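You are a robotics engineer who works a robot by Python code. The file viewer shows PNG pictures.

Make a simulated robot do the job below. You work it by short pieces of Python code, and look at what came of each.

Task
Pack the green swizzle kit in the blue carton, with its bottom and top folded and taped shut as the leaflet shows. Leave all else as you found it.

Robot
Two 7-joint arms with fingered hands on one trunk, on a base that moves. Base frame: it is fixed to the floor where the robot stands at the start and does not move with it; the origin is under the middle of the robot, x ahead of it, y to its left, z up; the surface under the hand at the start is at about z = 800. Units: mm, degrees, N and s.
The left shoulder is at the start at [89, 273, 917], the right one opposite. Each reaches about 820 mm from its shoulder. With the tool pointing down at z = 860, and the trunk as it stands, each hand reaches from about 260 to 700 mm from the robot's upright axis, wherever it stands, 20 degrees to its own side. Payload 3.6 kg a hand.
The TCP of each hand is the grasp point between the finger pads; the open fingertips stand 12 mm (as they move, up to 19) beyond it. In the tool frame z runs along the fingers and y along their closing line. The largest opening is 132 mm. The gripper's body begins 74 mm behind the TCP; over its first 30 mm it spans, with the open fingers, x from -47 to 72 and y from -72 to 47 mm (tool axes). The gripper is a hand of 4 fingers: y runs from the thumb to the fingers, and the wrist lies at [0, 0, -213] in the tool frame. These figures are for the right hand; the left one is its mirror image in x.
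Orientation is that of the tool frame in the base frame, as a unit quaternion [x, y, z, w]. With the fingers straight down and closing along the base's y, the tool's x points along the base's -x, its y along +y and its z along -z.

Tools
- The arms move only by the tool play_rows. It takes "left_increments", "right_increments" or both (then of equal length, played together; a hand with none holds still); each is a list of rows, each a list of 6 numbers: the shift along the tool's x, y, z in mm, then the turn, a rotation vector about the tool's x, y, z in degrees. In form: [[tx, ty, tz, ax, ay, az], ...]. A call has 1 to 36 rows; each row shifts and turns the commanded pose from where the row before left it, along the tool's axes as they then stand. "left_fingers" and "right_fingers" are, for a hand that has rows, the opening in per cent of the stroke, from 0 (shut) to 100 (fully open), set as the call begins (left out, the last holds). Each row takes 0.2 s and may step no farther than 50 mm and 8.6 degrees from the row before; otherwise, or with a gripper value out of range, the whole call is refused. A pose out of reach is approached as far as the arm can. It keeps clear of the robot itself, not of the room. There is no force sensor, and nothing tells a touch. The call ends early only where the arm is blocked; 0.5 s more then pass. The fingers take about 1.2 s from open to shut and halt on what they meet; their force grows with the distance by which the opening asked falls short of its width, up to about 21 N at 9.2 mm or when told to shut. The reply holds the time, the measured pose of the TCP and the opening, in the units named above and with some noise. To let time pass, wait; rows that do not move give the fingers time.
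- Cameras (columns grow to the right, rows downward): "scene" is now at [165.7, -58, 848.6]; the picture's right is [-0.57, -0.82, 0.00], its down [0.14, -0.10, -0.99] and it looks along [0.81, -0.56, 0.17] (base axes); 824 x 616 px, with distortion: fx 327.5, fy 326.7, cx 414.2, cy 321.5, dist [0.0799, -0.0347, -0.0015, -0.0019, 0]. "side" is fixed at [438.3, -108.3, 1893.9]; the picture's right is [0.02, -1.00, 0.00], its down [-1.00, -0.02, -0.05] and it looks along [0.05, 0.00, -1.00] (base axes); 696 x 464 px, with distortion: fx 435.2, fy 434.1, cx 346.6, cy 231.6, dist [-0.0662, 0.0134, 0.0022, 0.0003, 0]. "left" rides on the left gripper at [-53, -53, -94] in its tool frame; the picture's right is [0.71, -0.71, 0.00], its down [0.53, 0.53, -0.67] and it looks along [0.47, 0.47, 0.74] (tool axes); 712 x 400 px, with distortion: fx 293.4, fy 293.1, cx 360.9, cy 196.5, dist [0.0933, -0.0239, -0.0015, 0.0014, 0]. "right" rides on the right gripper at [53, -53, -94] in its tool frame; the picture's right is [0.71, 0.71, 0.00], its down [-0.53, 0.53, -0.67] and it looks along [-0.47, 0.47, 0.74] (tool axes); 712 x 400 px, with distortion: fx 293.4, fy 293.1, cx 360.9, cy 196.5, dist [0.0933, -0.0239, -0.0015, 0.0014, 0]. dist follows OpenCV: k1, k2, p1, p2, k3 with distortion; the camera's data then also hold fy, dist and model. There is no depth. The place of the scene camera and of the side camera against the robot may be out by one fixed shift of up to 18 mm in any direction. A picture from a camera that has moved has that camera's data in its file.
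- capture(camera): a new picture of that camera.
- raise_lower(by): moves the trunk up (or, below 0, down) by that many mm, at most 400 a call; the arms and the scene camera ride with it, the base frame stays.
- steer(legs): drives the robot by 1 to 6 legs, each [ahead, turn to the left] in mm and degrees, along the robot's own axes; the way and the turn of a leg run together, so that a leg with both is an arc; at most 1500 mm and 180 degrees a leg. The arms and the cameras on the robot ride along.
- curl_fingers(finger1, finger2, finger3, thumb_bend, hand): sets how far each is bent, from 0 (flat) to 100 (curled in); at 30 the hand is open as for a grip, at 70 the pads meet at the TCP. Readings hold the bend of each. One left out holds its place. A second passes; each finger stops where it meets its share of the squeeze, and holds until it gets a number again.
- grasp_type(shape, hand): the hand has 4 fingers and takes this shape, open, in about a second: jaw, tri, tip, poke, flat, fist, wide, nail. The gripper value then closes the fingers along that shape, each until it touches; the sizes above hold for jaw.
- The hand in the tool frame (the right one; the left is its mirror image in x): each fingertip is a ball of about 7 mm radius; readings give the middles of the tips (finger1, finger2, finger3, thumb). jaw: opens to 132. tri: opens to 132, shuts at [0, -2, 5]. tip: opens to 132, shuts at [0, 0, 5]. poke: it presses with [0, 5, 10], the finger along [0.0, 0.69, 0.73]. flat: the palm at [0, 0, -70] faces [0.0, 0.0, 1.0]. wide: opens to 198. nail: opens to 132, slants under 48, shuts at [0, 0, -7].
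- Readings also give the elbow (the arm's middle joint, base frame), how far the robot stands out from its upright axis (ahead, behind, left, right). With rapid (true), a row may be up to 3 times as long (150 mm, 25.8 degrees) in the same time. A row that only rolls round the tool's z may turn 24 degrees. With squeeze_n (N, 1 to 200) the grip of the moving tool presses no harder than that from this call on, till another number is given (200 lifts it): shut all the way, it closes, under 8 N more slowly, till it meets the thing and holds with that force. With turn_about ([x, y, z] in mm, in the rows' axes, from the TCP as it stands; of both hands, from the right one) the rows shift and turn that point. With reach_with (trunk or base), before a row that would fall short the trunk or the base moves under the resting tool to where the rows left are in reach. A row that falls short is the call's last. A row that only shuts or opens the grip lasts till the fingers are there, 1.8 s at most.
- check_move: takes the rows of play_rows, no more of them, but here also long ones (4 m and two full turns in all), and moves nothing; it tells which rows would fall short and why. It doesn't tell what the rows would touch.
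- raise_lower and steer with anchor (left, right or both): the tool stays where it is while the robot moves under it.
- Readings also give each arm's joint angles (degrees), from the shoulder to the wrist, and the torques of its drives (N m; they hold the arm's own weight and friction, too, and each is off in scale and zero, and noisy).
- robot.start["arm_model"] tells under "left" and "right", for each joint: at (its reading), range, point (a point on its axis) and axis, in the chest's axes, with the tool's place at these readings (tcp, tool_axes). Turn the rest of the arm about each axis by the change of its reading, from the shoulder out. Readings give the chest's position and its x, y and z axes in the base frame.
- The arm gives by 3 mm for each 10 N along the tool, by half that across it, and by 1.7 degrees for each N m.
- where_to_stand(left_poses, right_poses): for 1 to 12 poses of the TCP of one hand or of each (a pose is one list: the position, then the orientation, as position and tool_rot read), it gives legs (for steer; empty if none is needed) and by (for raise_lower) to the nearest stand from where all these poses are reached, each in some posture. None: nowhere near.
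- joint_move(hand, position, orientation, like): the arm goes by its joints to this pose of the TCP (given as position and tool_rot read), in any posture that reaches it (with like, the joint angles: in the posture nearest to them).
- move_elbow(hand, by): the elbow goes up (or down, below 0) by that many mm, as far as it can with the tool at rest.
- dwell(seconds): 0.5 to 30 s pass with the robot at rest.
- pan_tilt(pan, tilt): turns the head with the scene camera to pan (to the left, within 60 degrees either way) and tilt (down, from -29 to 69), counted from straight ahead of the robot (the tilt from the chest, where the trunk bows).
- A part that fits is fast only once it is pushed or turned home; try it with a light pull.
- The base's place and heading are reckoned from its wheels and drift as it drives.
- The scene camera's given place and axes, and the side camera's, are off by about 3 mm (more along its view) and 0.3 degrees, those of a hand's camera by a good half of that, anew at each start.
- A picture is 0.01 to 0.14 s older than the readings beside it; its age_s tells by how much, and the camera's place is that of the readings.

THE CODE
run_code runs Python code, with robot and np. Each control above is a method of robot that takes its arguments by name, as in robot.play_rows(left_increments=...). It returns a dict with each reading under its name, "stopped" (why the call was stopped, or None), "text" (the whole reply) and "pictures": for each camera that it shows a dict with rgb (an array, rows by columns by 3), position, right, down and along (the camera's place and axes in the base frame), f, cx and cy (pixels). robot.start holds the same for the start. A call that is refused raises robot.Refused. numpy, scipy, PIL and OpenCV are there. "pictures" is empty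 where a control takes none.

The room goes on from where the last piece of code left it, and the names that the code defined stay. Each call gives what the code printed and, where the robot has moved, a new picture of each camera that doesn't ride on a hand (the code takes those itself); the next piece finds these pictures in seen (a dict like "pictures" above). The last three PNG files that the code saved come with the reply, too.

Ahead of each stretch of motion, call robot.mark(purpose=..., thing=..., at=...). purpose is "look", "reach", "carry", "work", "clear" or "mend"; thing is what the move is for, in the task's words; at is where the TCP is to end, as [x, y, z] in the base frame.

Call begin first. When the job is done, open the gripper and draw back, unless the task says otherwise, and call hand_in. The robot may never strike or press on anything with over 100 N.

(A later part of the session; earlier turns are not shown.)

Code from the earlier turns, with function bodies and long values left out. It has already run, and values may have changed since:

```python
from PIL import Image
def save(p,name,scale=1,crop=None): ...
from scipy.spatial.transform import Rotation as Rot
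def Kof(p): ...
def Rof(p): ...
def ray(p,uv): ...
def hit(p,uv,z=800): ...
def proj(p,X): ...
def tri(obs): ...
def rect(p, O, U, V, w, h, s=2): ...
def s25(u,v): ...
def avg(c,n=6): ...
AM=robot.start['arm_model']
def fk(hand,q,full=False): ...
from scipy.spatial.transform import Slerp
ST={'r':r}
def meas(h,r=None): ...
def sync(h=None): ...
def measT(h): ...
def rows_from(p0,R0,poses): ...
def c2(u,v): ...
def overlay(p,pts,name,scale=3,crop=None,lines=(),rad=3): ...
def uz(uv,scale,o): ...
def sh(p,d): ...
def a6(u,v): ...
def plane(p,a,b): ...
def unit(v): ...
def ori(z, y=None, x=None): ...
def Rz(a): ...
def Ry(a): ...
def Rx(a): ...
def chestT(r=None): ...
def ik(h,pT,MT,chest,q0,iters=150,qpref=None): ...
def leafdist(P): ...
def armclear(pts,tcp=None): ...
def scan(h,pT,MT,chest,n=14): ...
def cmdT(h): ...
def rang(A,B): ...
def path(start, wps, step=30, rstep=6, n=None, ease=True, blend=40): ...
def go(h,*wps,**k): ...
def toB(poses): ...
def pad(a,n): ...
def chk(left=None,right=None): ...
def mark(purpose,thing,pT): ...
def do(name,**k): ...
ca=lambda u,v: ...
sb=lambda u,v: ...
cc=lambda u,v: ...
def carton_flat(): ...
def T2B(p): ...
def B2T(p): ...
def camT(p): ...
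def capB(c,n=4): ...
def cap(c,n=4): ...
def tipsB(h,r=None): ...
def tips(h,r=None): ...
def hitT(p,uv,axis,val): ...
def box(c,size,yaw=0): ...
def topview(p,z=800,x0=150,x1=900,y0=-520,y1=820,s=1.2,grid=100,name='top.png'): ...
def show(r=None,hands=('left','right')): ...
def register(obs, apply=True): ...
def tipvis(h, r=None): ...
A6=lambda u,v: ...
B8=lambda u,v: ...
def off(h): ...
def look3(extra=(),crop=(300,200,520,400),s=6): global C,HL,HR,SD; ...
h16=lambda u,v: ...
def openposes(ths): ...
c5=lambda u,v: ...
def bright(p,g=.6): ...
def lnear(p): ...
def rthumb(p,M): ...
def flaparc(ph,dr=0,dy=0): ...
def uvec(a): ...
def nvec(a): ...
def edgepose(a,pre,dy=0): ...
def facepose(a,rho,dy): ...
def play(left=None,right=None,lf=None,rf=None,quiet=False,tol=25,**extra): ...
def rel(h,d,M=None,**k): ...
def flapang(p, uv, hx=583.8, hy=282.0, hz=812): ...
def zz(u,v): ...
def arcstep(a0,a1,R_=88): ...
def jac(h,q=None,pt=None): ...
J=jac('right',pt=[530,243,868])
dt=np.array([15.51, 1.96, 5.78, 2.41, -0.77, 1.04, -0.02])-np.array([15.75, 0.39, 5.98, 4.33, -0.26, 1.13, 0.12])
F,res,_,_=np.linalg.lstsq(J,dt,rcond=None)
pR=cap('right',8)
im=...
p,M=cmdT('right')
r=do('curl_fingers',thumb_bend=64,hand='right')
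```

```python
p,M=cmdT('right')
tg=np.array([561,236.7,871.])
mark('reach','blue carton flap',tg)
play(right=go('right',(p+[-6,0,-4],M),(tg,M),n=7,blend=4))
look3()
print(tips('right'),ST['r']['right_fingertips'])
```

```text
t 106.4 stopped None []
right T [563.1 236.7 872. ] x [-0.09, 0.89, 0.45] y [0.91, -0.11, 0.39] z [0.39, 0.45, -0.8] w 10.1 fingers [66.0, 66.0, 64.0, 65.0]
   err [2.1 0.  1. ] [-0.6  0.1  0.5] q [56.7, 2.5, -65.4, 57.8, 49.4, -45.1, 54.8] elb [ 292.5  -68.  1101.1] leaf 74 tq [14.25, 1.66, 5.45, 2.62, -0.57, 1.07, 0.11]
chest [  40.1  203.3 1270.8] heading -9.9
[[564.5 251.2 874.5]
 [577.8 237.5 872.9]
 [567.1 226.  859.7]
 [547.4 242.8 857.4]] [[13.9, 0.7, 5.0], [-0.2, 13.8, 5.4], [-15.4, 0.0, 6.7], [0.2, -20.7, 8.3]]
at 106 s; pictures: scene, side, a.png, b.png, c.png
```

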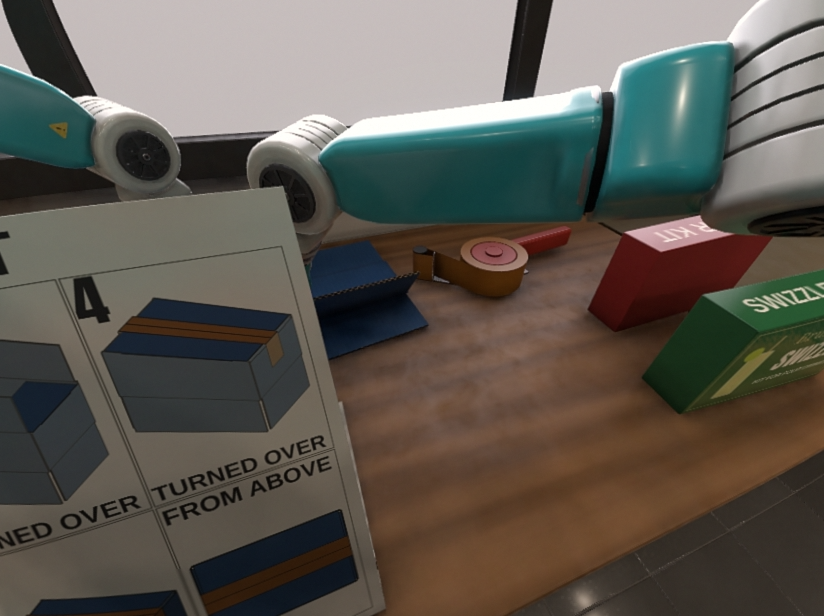

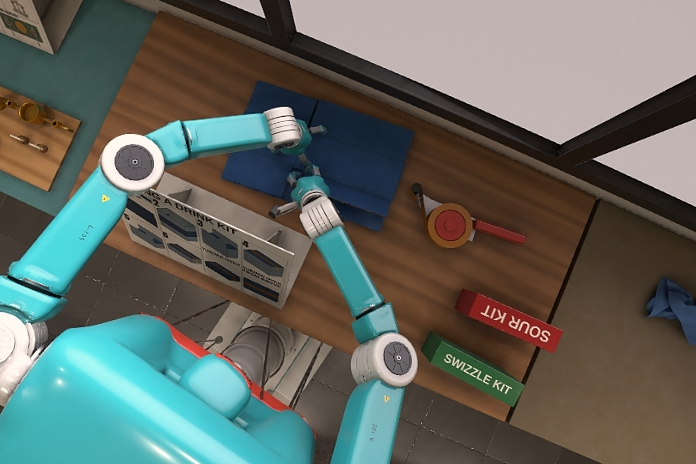

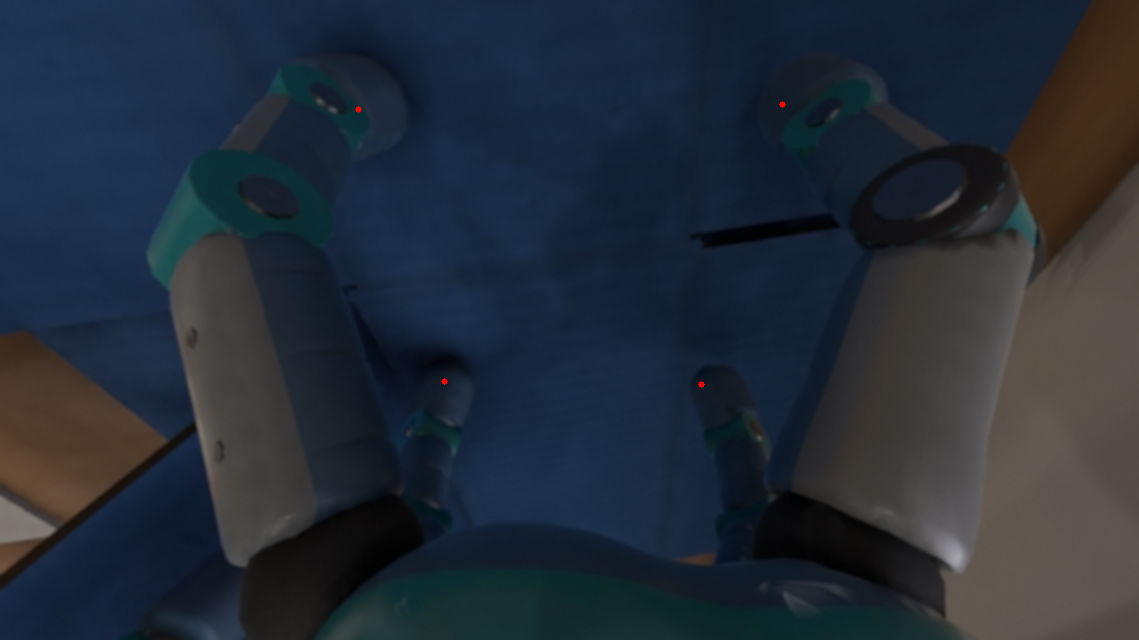

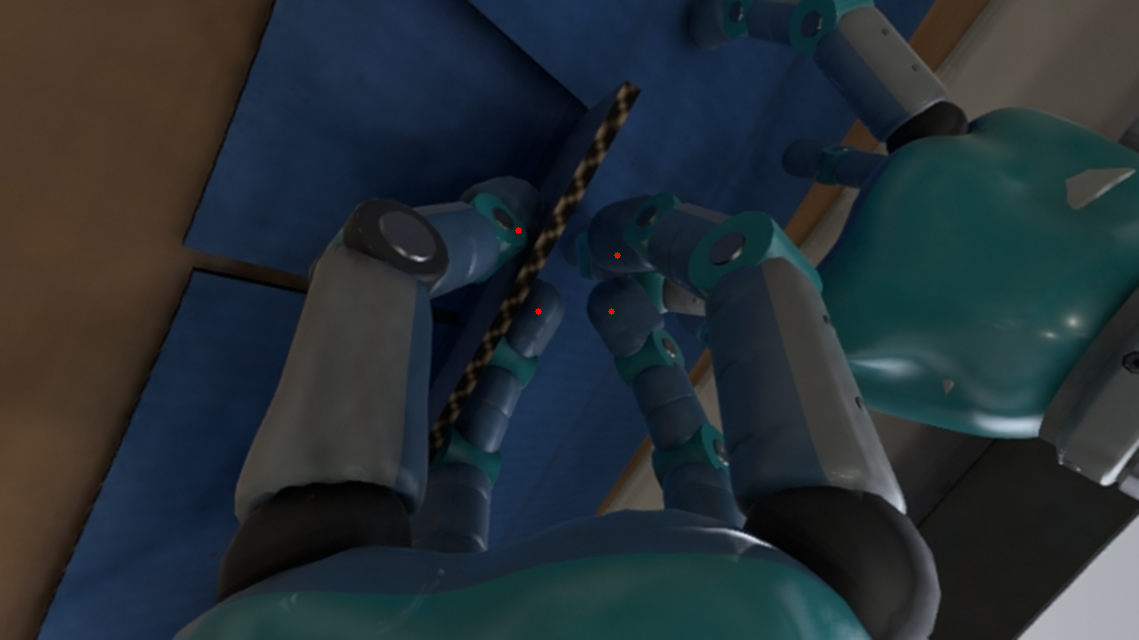

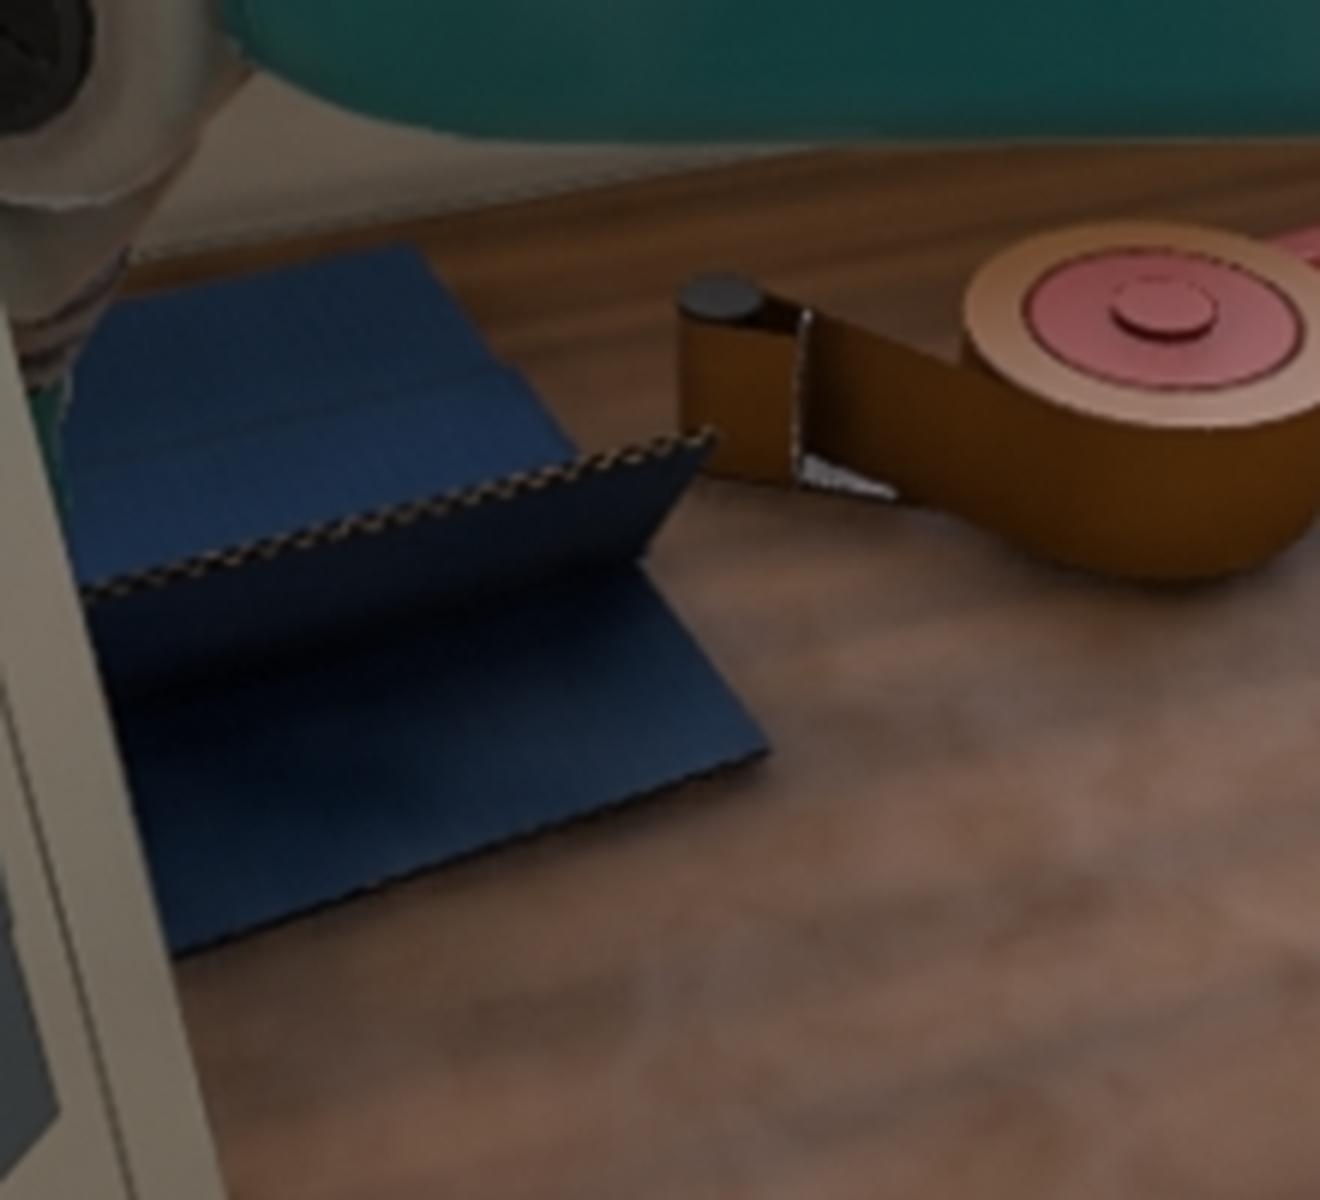

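```python
mark('reach','blue carton flap',cmdT('right')[0])
r=do('curl_fingers',thumb_bend=80,hand='right');show(hands=['right'])
print(r['text'])
look3()
print(tips('right'),r['right_fingertips'])
```

```text
t 107.4 stopped None []
right T [560.9 236.3 871. ] x [-0.09, 0.89, 0.45] y [0.92, -0.1, 0.39] z [0.39, 0.45, -0.8] w 8.0 fingers [66.0, 66.0, 68.0, 65.0]
   err [-0.1 -0.4  0. ] [-0.6  0.1  0.9] q [56.6, 2.5, -65.6, 57.7, 49.9, -45.0, 54.0] elb [ 292.5  -68.  1105. ] leaf 74 tq [15.87, 0.76, 6.17, 2.46, -0.47, 1.57, 0.33]
chest [  40.   203.5 1271. ] heading -9.9
time: 107.4
left_position: [695.7, 12.7, 830.4]
left_tool_rot: [0.825, -0.559, 0.078, -0.006]
left_width: 105.2
left_shape: jaw
left_bend: [38.0, 38.0, 38.0, 38.0]
left_fingertips: [[-59.5, -0.1, 5.3], [0.2, 59.7, 4.5], [60.2, 0.7, 4.8], [-0.3, -60.5, 5.0]]
left_joint angles: [73.2, 23.5, -102.5, 47.7, -86.2, 50.4, 96.9]
left_joint torques: [-1.0, -2.38, -2.8, 2.66, 0.6, 0.62, -0.07]
left_elbow: [560.6, 250.8, 1195.4]
right_position: [596.4, -2.7, 871.0]
right_tool_rot: [0.796, 0.518, 0.31, 0.043]
right_width: 8.0
right_shape: fingers
right_bend: [66.0, 66.0, 68.0, 65.0]
right_fingertips: [[13.9, 0.7, 5.0], [-0.2, 13.8, 5.4], [-11.1, -0.4, 4.2], [-0.4, -16.9, 5.8]]
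right_joint angles: [56.6, 2.5, -65.6, 57.7, 49.9, -45.0, 54.0]
right_joint torques: [15.87, 0.76, 6.17, 2.46, -0.47, 1.57, 0.33]
right_elbow: [228.4, -173.4, 1105.0]
trunk travel left (down, up): [-549.0, 127.0]
robot x, y, heading: [107.9, 176.8, -33.6]
stands out: [645.0, 260.0, 390.0, 350.0]
chest position: [106.3, 176.7, 1271.0]
chest axes: [[0.8339, -0.5519, -0.003], [0.5519, 0.8339, 0.0005], [0.0022, -0.0021, 1.0]]
head pan, tilt: [-10.0, 42.0]
[[562.2 250.8 873.5]
 [575.6 237.1 871.9]
 [563.2 228.3 862.5]
 [547.7 240.2 859.6]] [[13.9, 0.7, 5.0], [-0.2, 13.8, 5.4], [-11.1, -0.4, 4.2], [-0.4, -16.9, 5.8]]
at 107 s; pictures: scene, side, a.png, b.png, c.png
```

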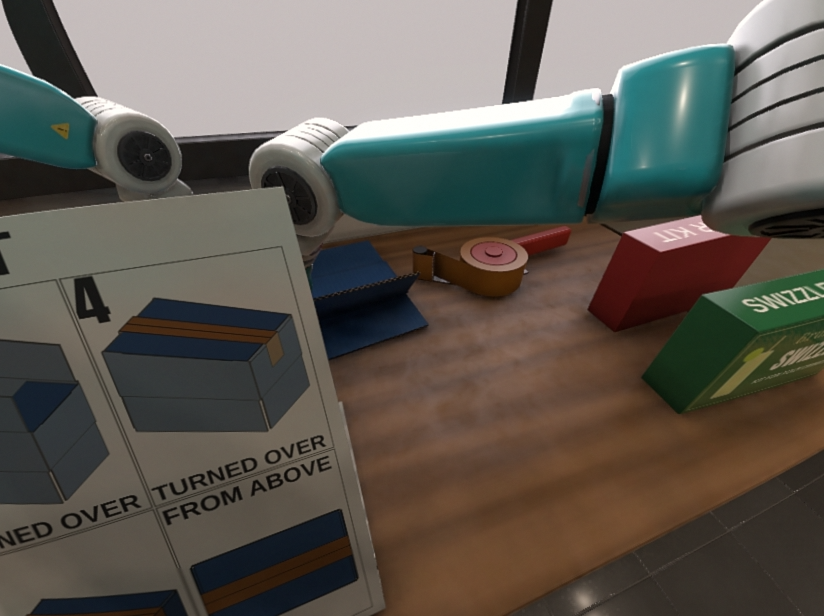

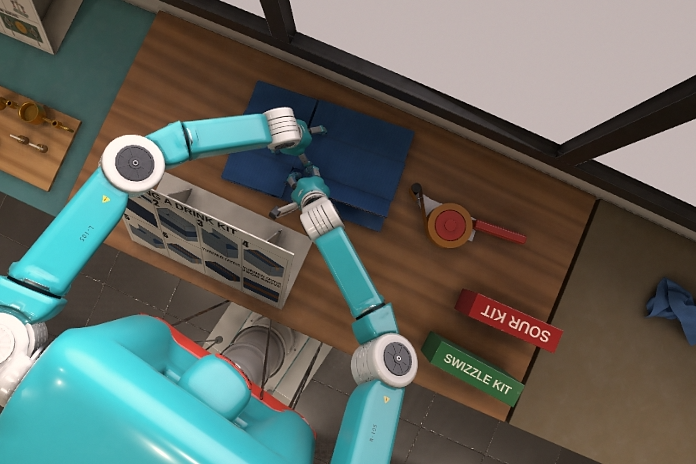

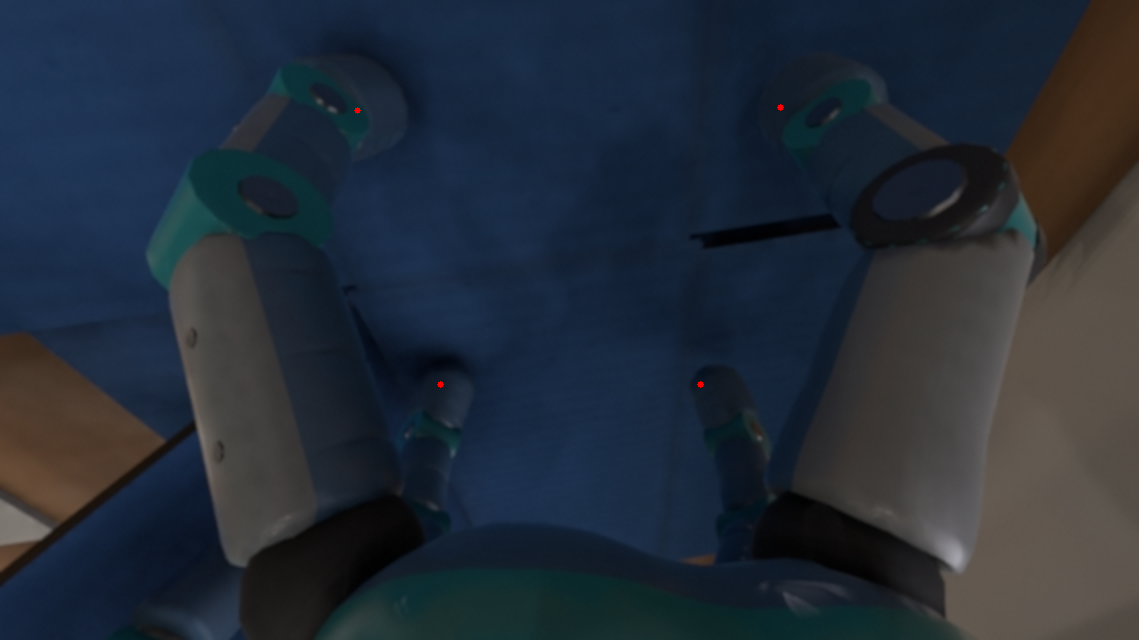

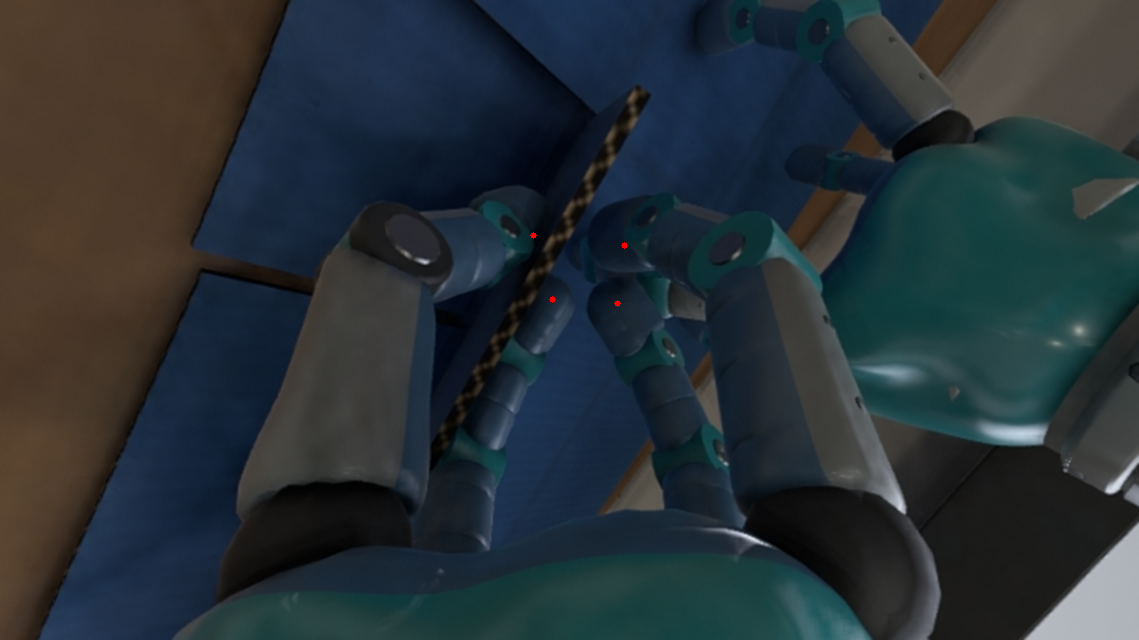

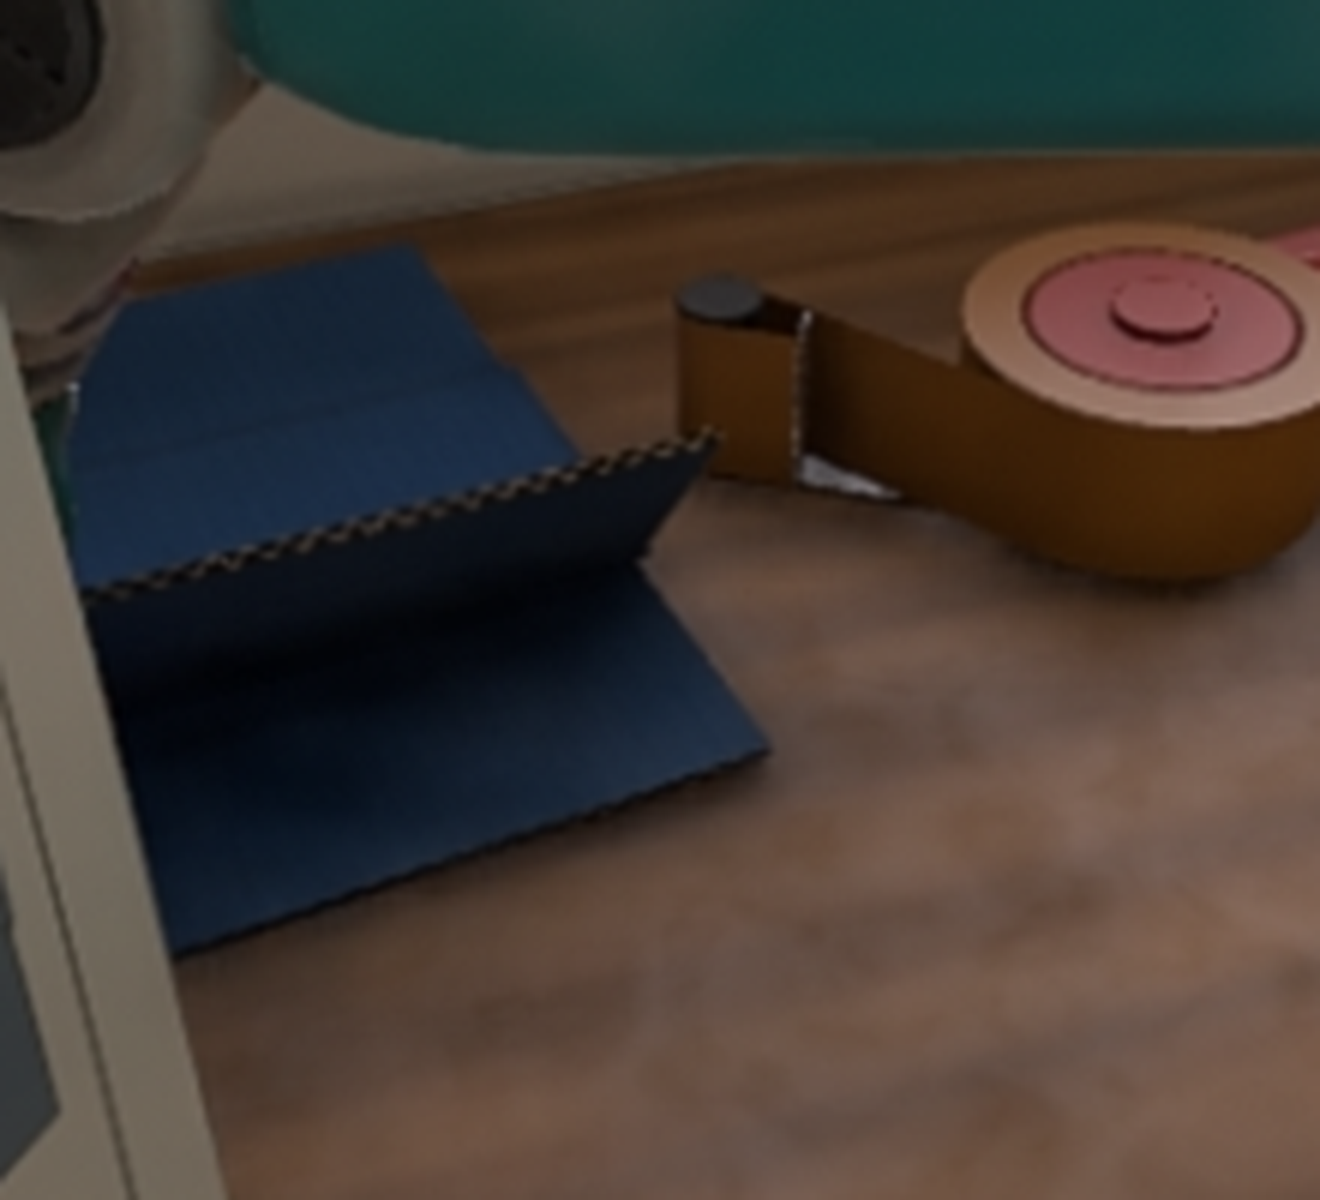

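```python
pl,Ml=cmdT('left');pr,Mr=cmdT('right')
print(pl,pr)
MLW=ori([.25,-.35,-.9],y=[-.7,-.7,0])
Lp=go('left',(pl+[8,8,70],Ml),([600,370,1030],None),([480,390,1190],MLW),step=40)
chk(left=Lp)
Rp=go('right',([575,236,990],Mr),([570,225,1115],Mr),step=25)
chk(right=Rp)
MRF=ori([.42,0,-.906],y=[0,-1,0])
R2=path((np.array([570,225,1115.]),Mr),[([560,60,1120],Slerp([0,1],Rot.from_matrix([Mr,MRF]))(.5).as_matrix()),([464,-104,1115],MRF)],step=30)
chk(right=Rp+R2)
def follow(h,ps,q=None,chest=None):
    q=np.array(q if q is not None else ST['r'][h+'_joint angles'],float);chest=chest or chestT();out=[]
    for p,M in ps:
        q,e,pts=ik(h,p,M,chest,q,40);out.append((q.copy(),e,pts,armclear(pts,p)))
    return out
print(np.array(AM['right']['range']).T,np.array(AM['left']['range']).T)
for (p,M),(q,e,pts,c) in list(zip(Rp+R2,follow('right',Rp+R2)))[::3]: print(p,q.round(0),round(e,1),pts[3].round(0),round(c))
for (p,M),(q,e,pts,c) in list(zip(Lp,follow('left',Lp)))[::2]: print(p,q.round(0),round(e,1),pts[3].round(0),round(c))
```

```text
[640.2 290.8 814.7] [561.  236.7 871. ]
CHECK every row is in reach
left fingertips at the last pose, as now bent (base frame): [[567.0, 219.0, 1159.0], [530.0, 148.0, 1188.0], [606.0, 117.0, 1210.0], [643.0, 188.0, 1180.0]]
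CHECK every row is in reach
right fingertips at the last pose, as now bent (base frame): [[609.0, -5.0, 1116.0], [616.0, -23.0, 1115.0], [602.0, -26.0, 1105.0], [592.0, -8.0, 1101.0]]
CHECK every row is in reach
right fingertips at the last pose, as now bent (base frame): [[386.0, -282.0, 1115.0], [369.0, -290.0, 1110.0], [365.0, -273.0, 1105.0], [382.0, -261.0, 1108.0]]
[[ -66.  -23. -147.    2. -164. -115. -172.]
 [ 170.  147.  147.  144.  164.  115.  172.]] [[ -66.  -23. -147.    2. -164. -115. -172.]
 [ 170.  147.  147.  144.  164.  115.  172.]]
[562.1 236.6 880.3] [ 57.   3. -65.  59.  49. -46.  56.] 0.1 [ 287.  -71. 1106.] 74
[569.9 236.3 946.4] [ 62.   7. -62.  67.  51. -53.  59.] 0.0 [ 303.  -84. 1132.] 96
[ 573.7  233.5 1016.1] [ 67.  10. -58.  73.  55. -61.  62.] 0.0 [ 318.  -95. 1163.] 135
[ 571.2  227.6 1085.9] [ 72.  12. -54.  78.  59. -68.  64.] 0.0 [ 329. -104. 1197.] 164
[ 569.4  215.9 1115.3] [ 74.  15. -52.  81.  60. -72.  67.] 0.1 [ 332. -113. 1210.] 178
[ 565.5  151.  1117.2] [ 70.  22. -50.  91.  56. -77.  84.] 0.0 [ 320. -158. 1200.] 177
[ 560.9   82.8 1119.3] [ 66.  29. -46.  98.  54. -84.  99.] 0.0 [ 304. -197. 1193.] 196
[ 533.5   14.8 1118.6] [ 61.  36. -41. 107.  54. -92. 115.] 0.0 [ 279. -238. 1183.] 220
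[ 493.8  -53.1 1116.6] [  55.   43.  -35.  116.   56. -100.  130.] 0.0 [ 245. -277. 1175.] 255
[ 464. -104. 1115.] [  50.   49.  -30.  120.   58. -104.  140.] 0.1 [ 216. -304. 1172.] 292
[641.9 292.5 829.8] [  74.   24. -104.   50.  -88.   49.  100.] 0.0 [ 425.  457. 1197.] 116
[641.9 306.8 897.2] [  81.   34. -104.   65.  -88.   53.  105.] 0.0 [ 436.  493. 1252.] 165
[622.  337.6 963.8] [  88.   46. -104.   82.  -89.   56.  109.] 0.0 [ 430.  543. 1309.] 203
[ 596.6  366.4 1029.1] [  94.   57. -103.   95.  -87.   59.  111.] 0.0 [ 408.  590. 1355.] 189
[ 554.4  377.6 1090.8] [  99.   70. -101.  111.  -85.   58.  113.] 0.0 [ 368.  643. 1388.] 171
[ 508.6  385.2 1151.9] [103.  83. -97. 123. -80.  57. 113.] 0.0 [ 317.  689. 1407.] 180
[ 480.  390. 1190.] [106.  91. -94. 128. -75.  57. 111.] 0.0 [ 282.  713. 1412.] 200
at 107 s; pictures: scene, side
```

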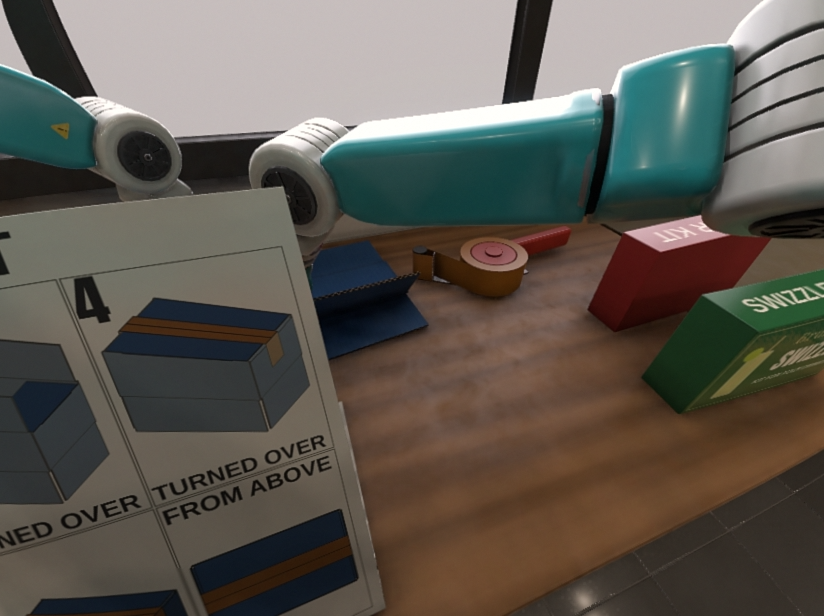

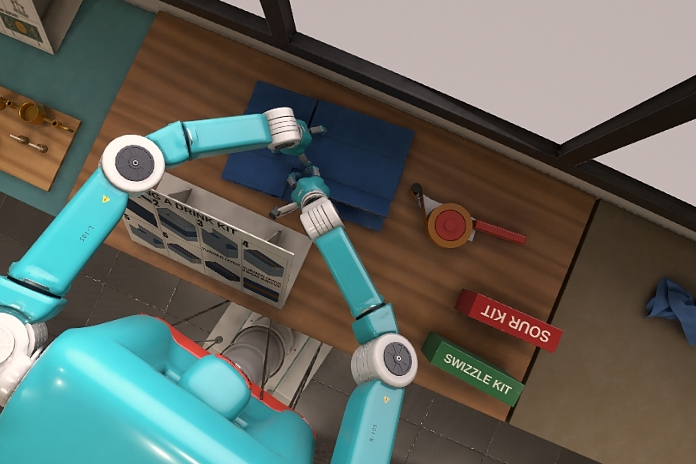

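```python
Lp=go('left',(pl+[10,10,75],Ml),([615,375,1030],None),([490,400,1170],MLW),step=40)
mark('clear','blue carton',[490,400,1170])
play(left=Lp,tol=40)
show(hands=['right']);print(ST['r']['right_fingertips'])
look3()
```

```text
t 110.5 stopped None []
left T [ 489.4  400.7 1168.4] x [0.64, -0.64, 0.42] y [-0.73, -0.68, 0.06] z [0.25, -0.35, -0.9] w 105.6 jaw [38.0, 38.0, 38.0, 38.0]
   err [-0.6  0.7 -1.6] [ 0.2  0.2 -0. ] q [103.6, 91.2, -95.3, 128.0, -77.0, 54.9, 109.3] elb [ 282.4  714.  1406.9] leaf 184 tq [8.03, 0.22, 5.05, -2.05, -0.03, -0.1, -0.06]
chest [  41.8  202.4 1270.6] heading -9.9
t 110.5 stopped None []
right T [564.1 236.4 867.9] x [-0.08, 0.89, 0.45] y [0.91, -0.11, 0.39] z [0.4, 0.45, -0.8] w 5.3 fingers [66.0, 66.0, 69.0, 66.0]
   err [ 3.1 -0.3 -3.1] [-0.3 -0.2  0.1] q [56.4, 2.6, -65.6, 57.8, 48.6, -44.5, 55.3] elb [ 286.7  -72.1 1102.2] leaf 76 tq [12.53, 0.03, 4.32, 3.42, 0.08, 0.39, 0.18]
chest [  41.8  202.4 1270.6] heading -9.9
[[13.9, 0.7, 5.0], [-0.2, 13.8, 5.4], [-10.2, 0.8, 3.8], [-0.4, -15.0, 5.7]]
at 110 s; pictures: scene, side, a.png, b.png, c.png
```

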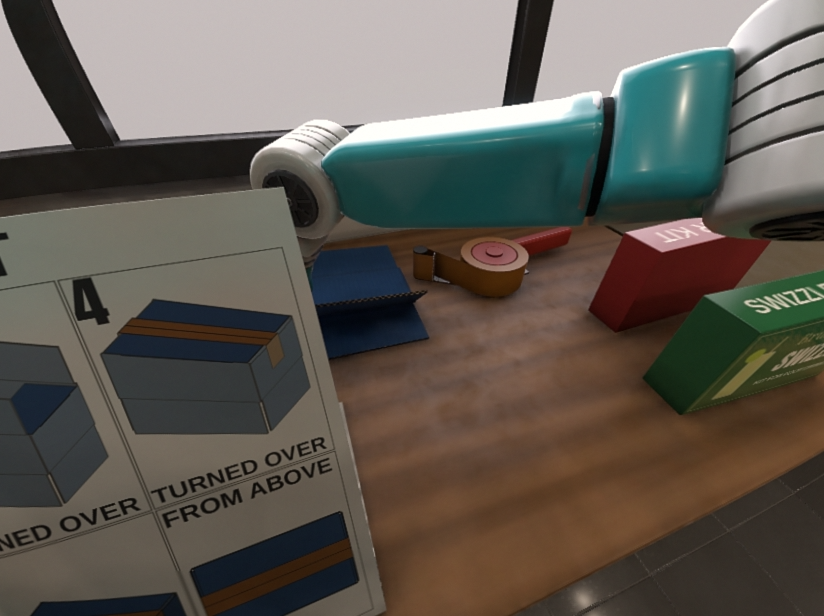

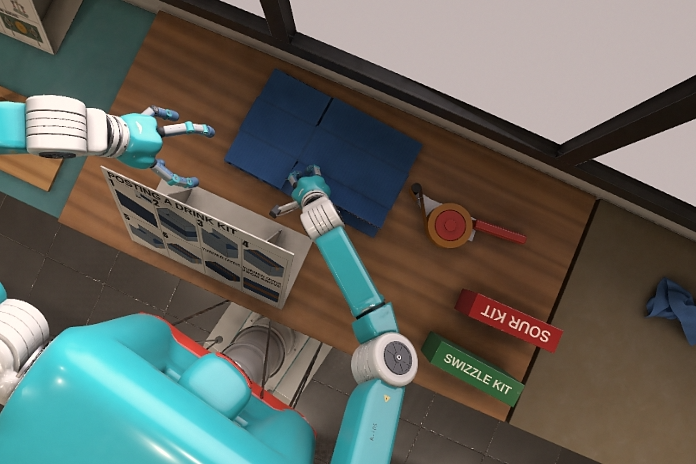

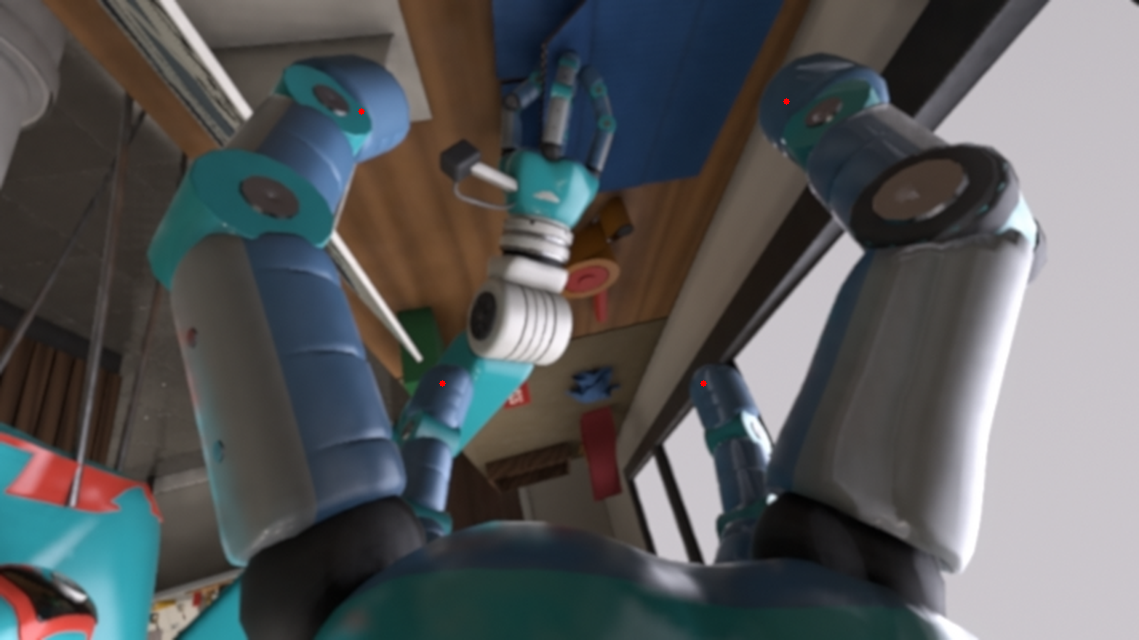

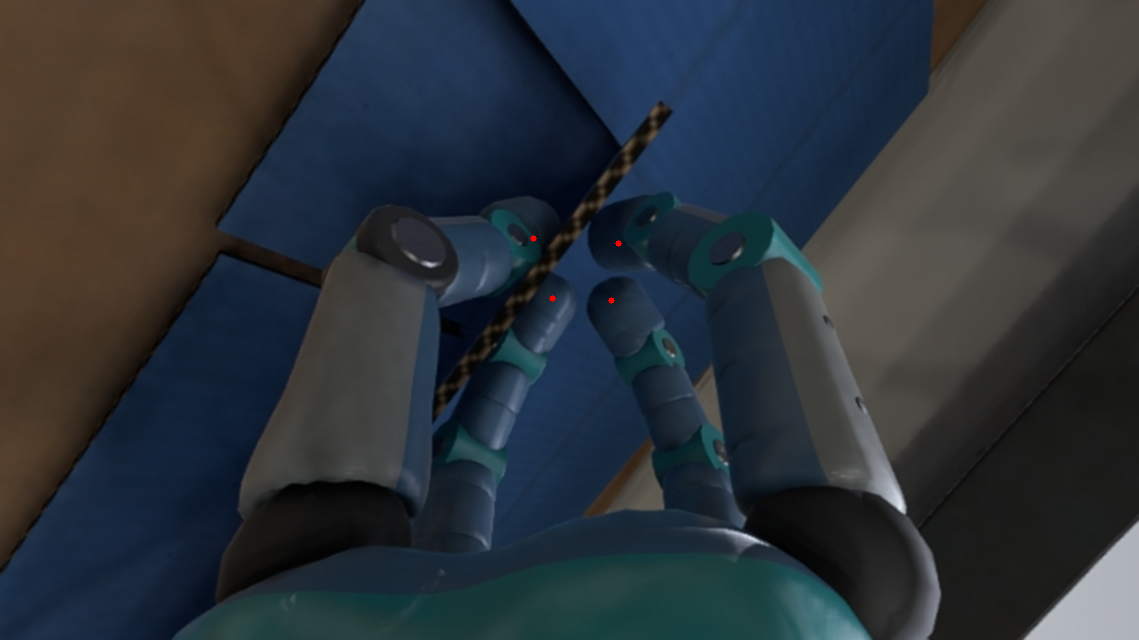

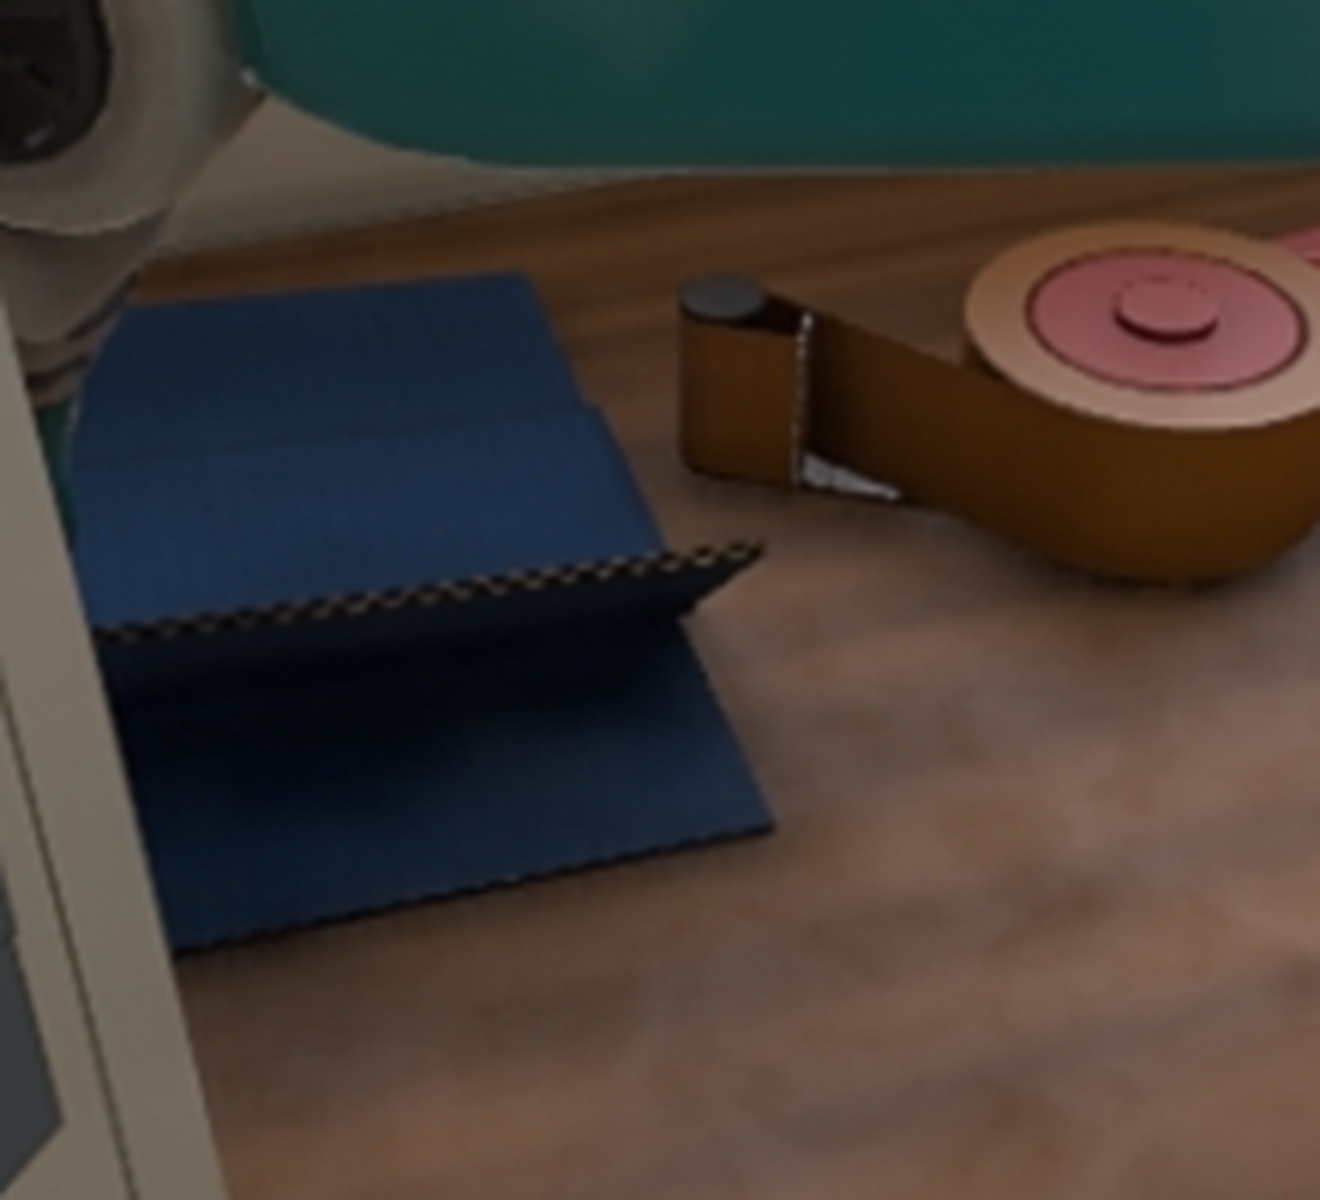

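```python
mark('carry','blue carton',[575,236,970])
r=do('curl_fingers',thumb_bend=80,hand='right');print(r['right_fingertips'],r['right_bend'])
play(right=go('right',([575,236,970],Mr),step=16))
print(ST['r']['right_fingertips'])
look3(crop=(250,120,520,400),s=4.5)
```

```text
[[13.9, 0.7, 5.0], [-0.2, 13.8, 5.4], [-12.5, -0.2, 4.0], [-0.6, -15.1, 6.7]] [66.0, 66.0, 67.0, 67.0]
t 114.2 stopped None []
right T [577.8 235.7 968.4] x [-0.08, 0.89, 0.45] y [0.91, -0.12, 0.39] z [0.4, 0.44, -0.8] w 3.4 fingers [66.0, 66.0, 66.0, 68.0]
   err [ 2.8 -0.3 -1.6] [-0.3 -0.  -0.1] q [64.1, 7.5, -60.9, 68.9, 52.7, -56.0, 59.9] elb [ 311.1  -87.6 1145. ] leaf 115 tq [14.17, 0.8, 5.28, 2.88, -0.09, 0.67, -0.09]
chest [  43.5  202.1 1270.8] heading -9.9
[[13.6, -0.2, 5.5], [-0.2, 13.8, 5.4], [-11.4, 0.0, 5.8], [0.2, -12.4, 6.1]]
at 114 s; pictures: scene, side, a.png, b.png, c.png
```

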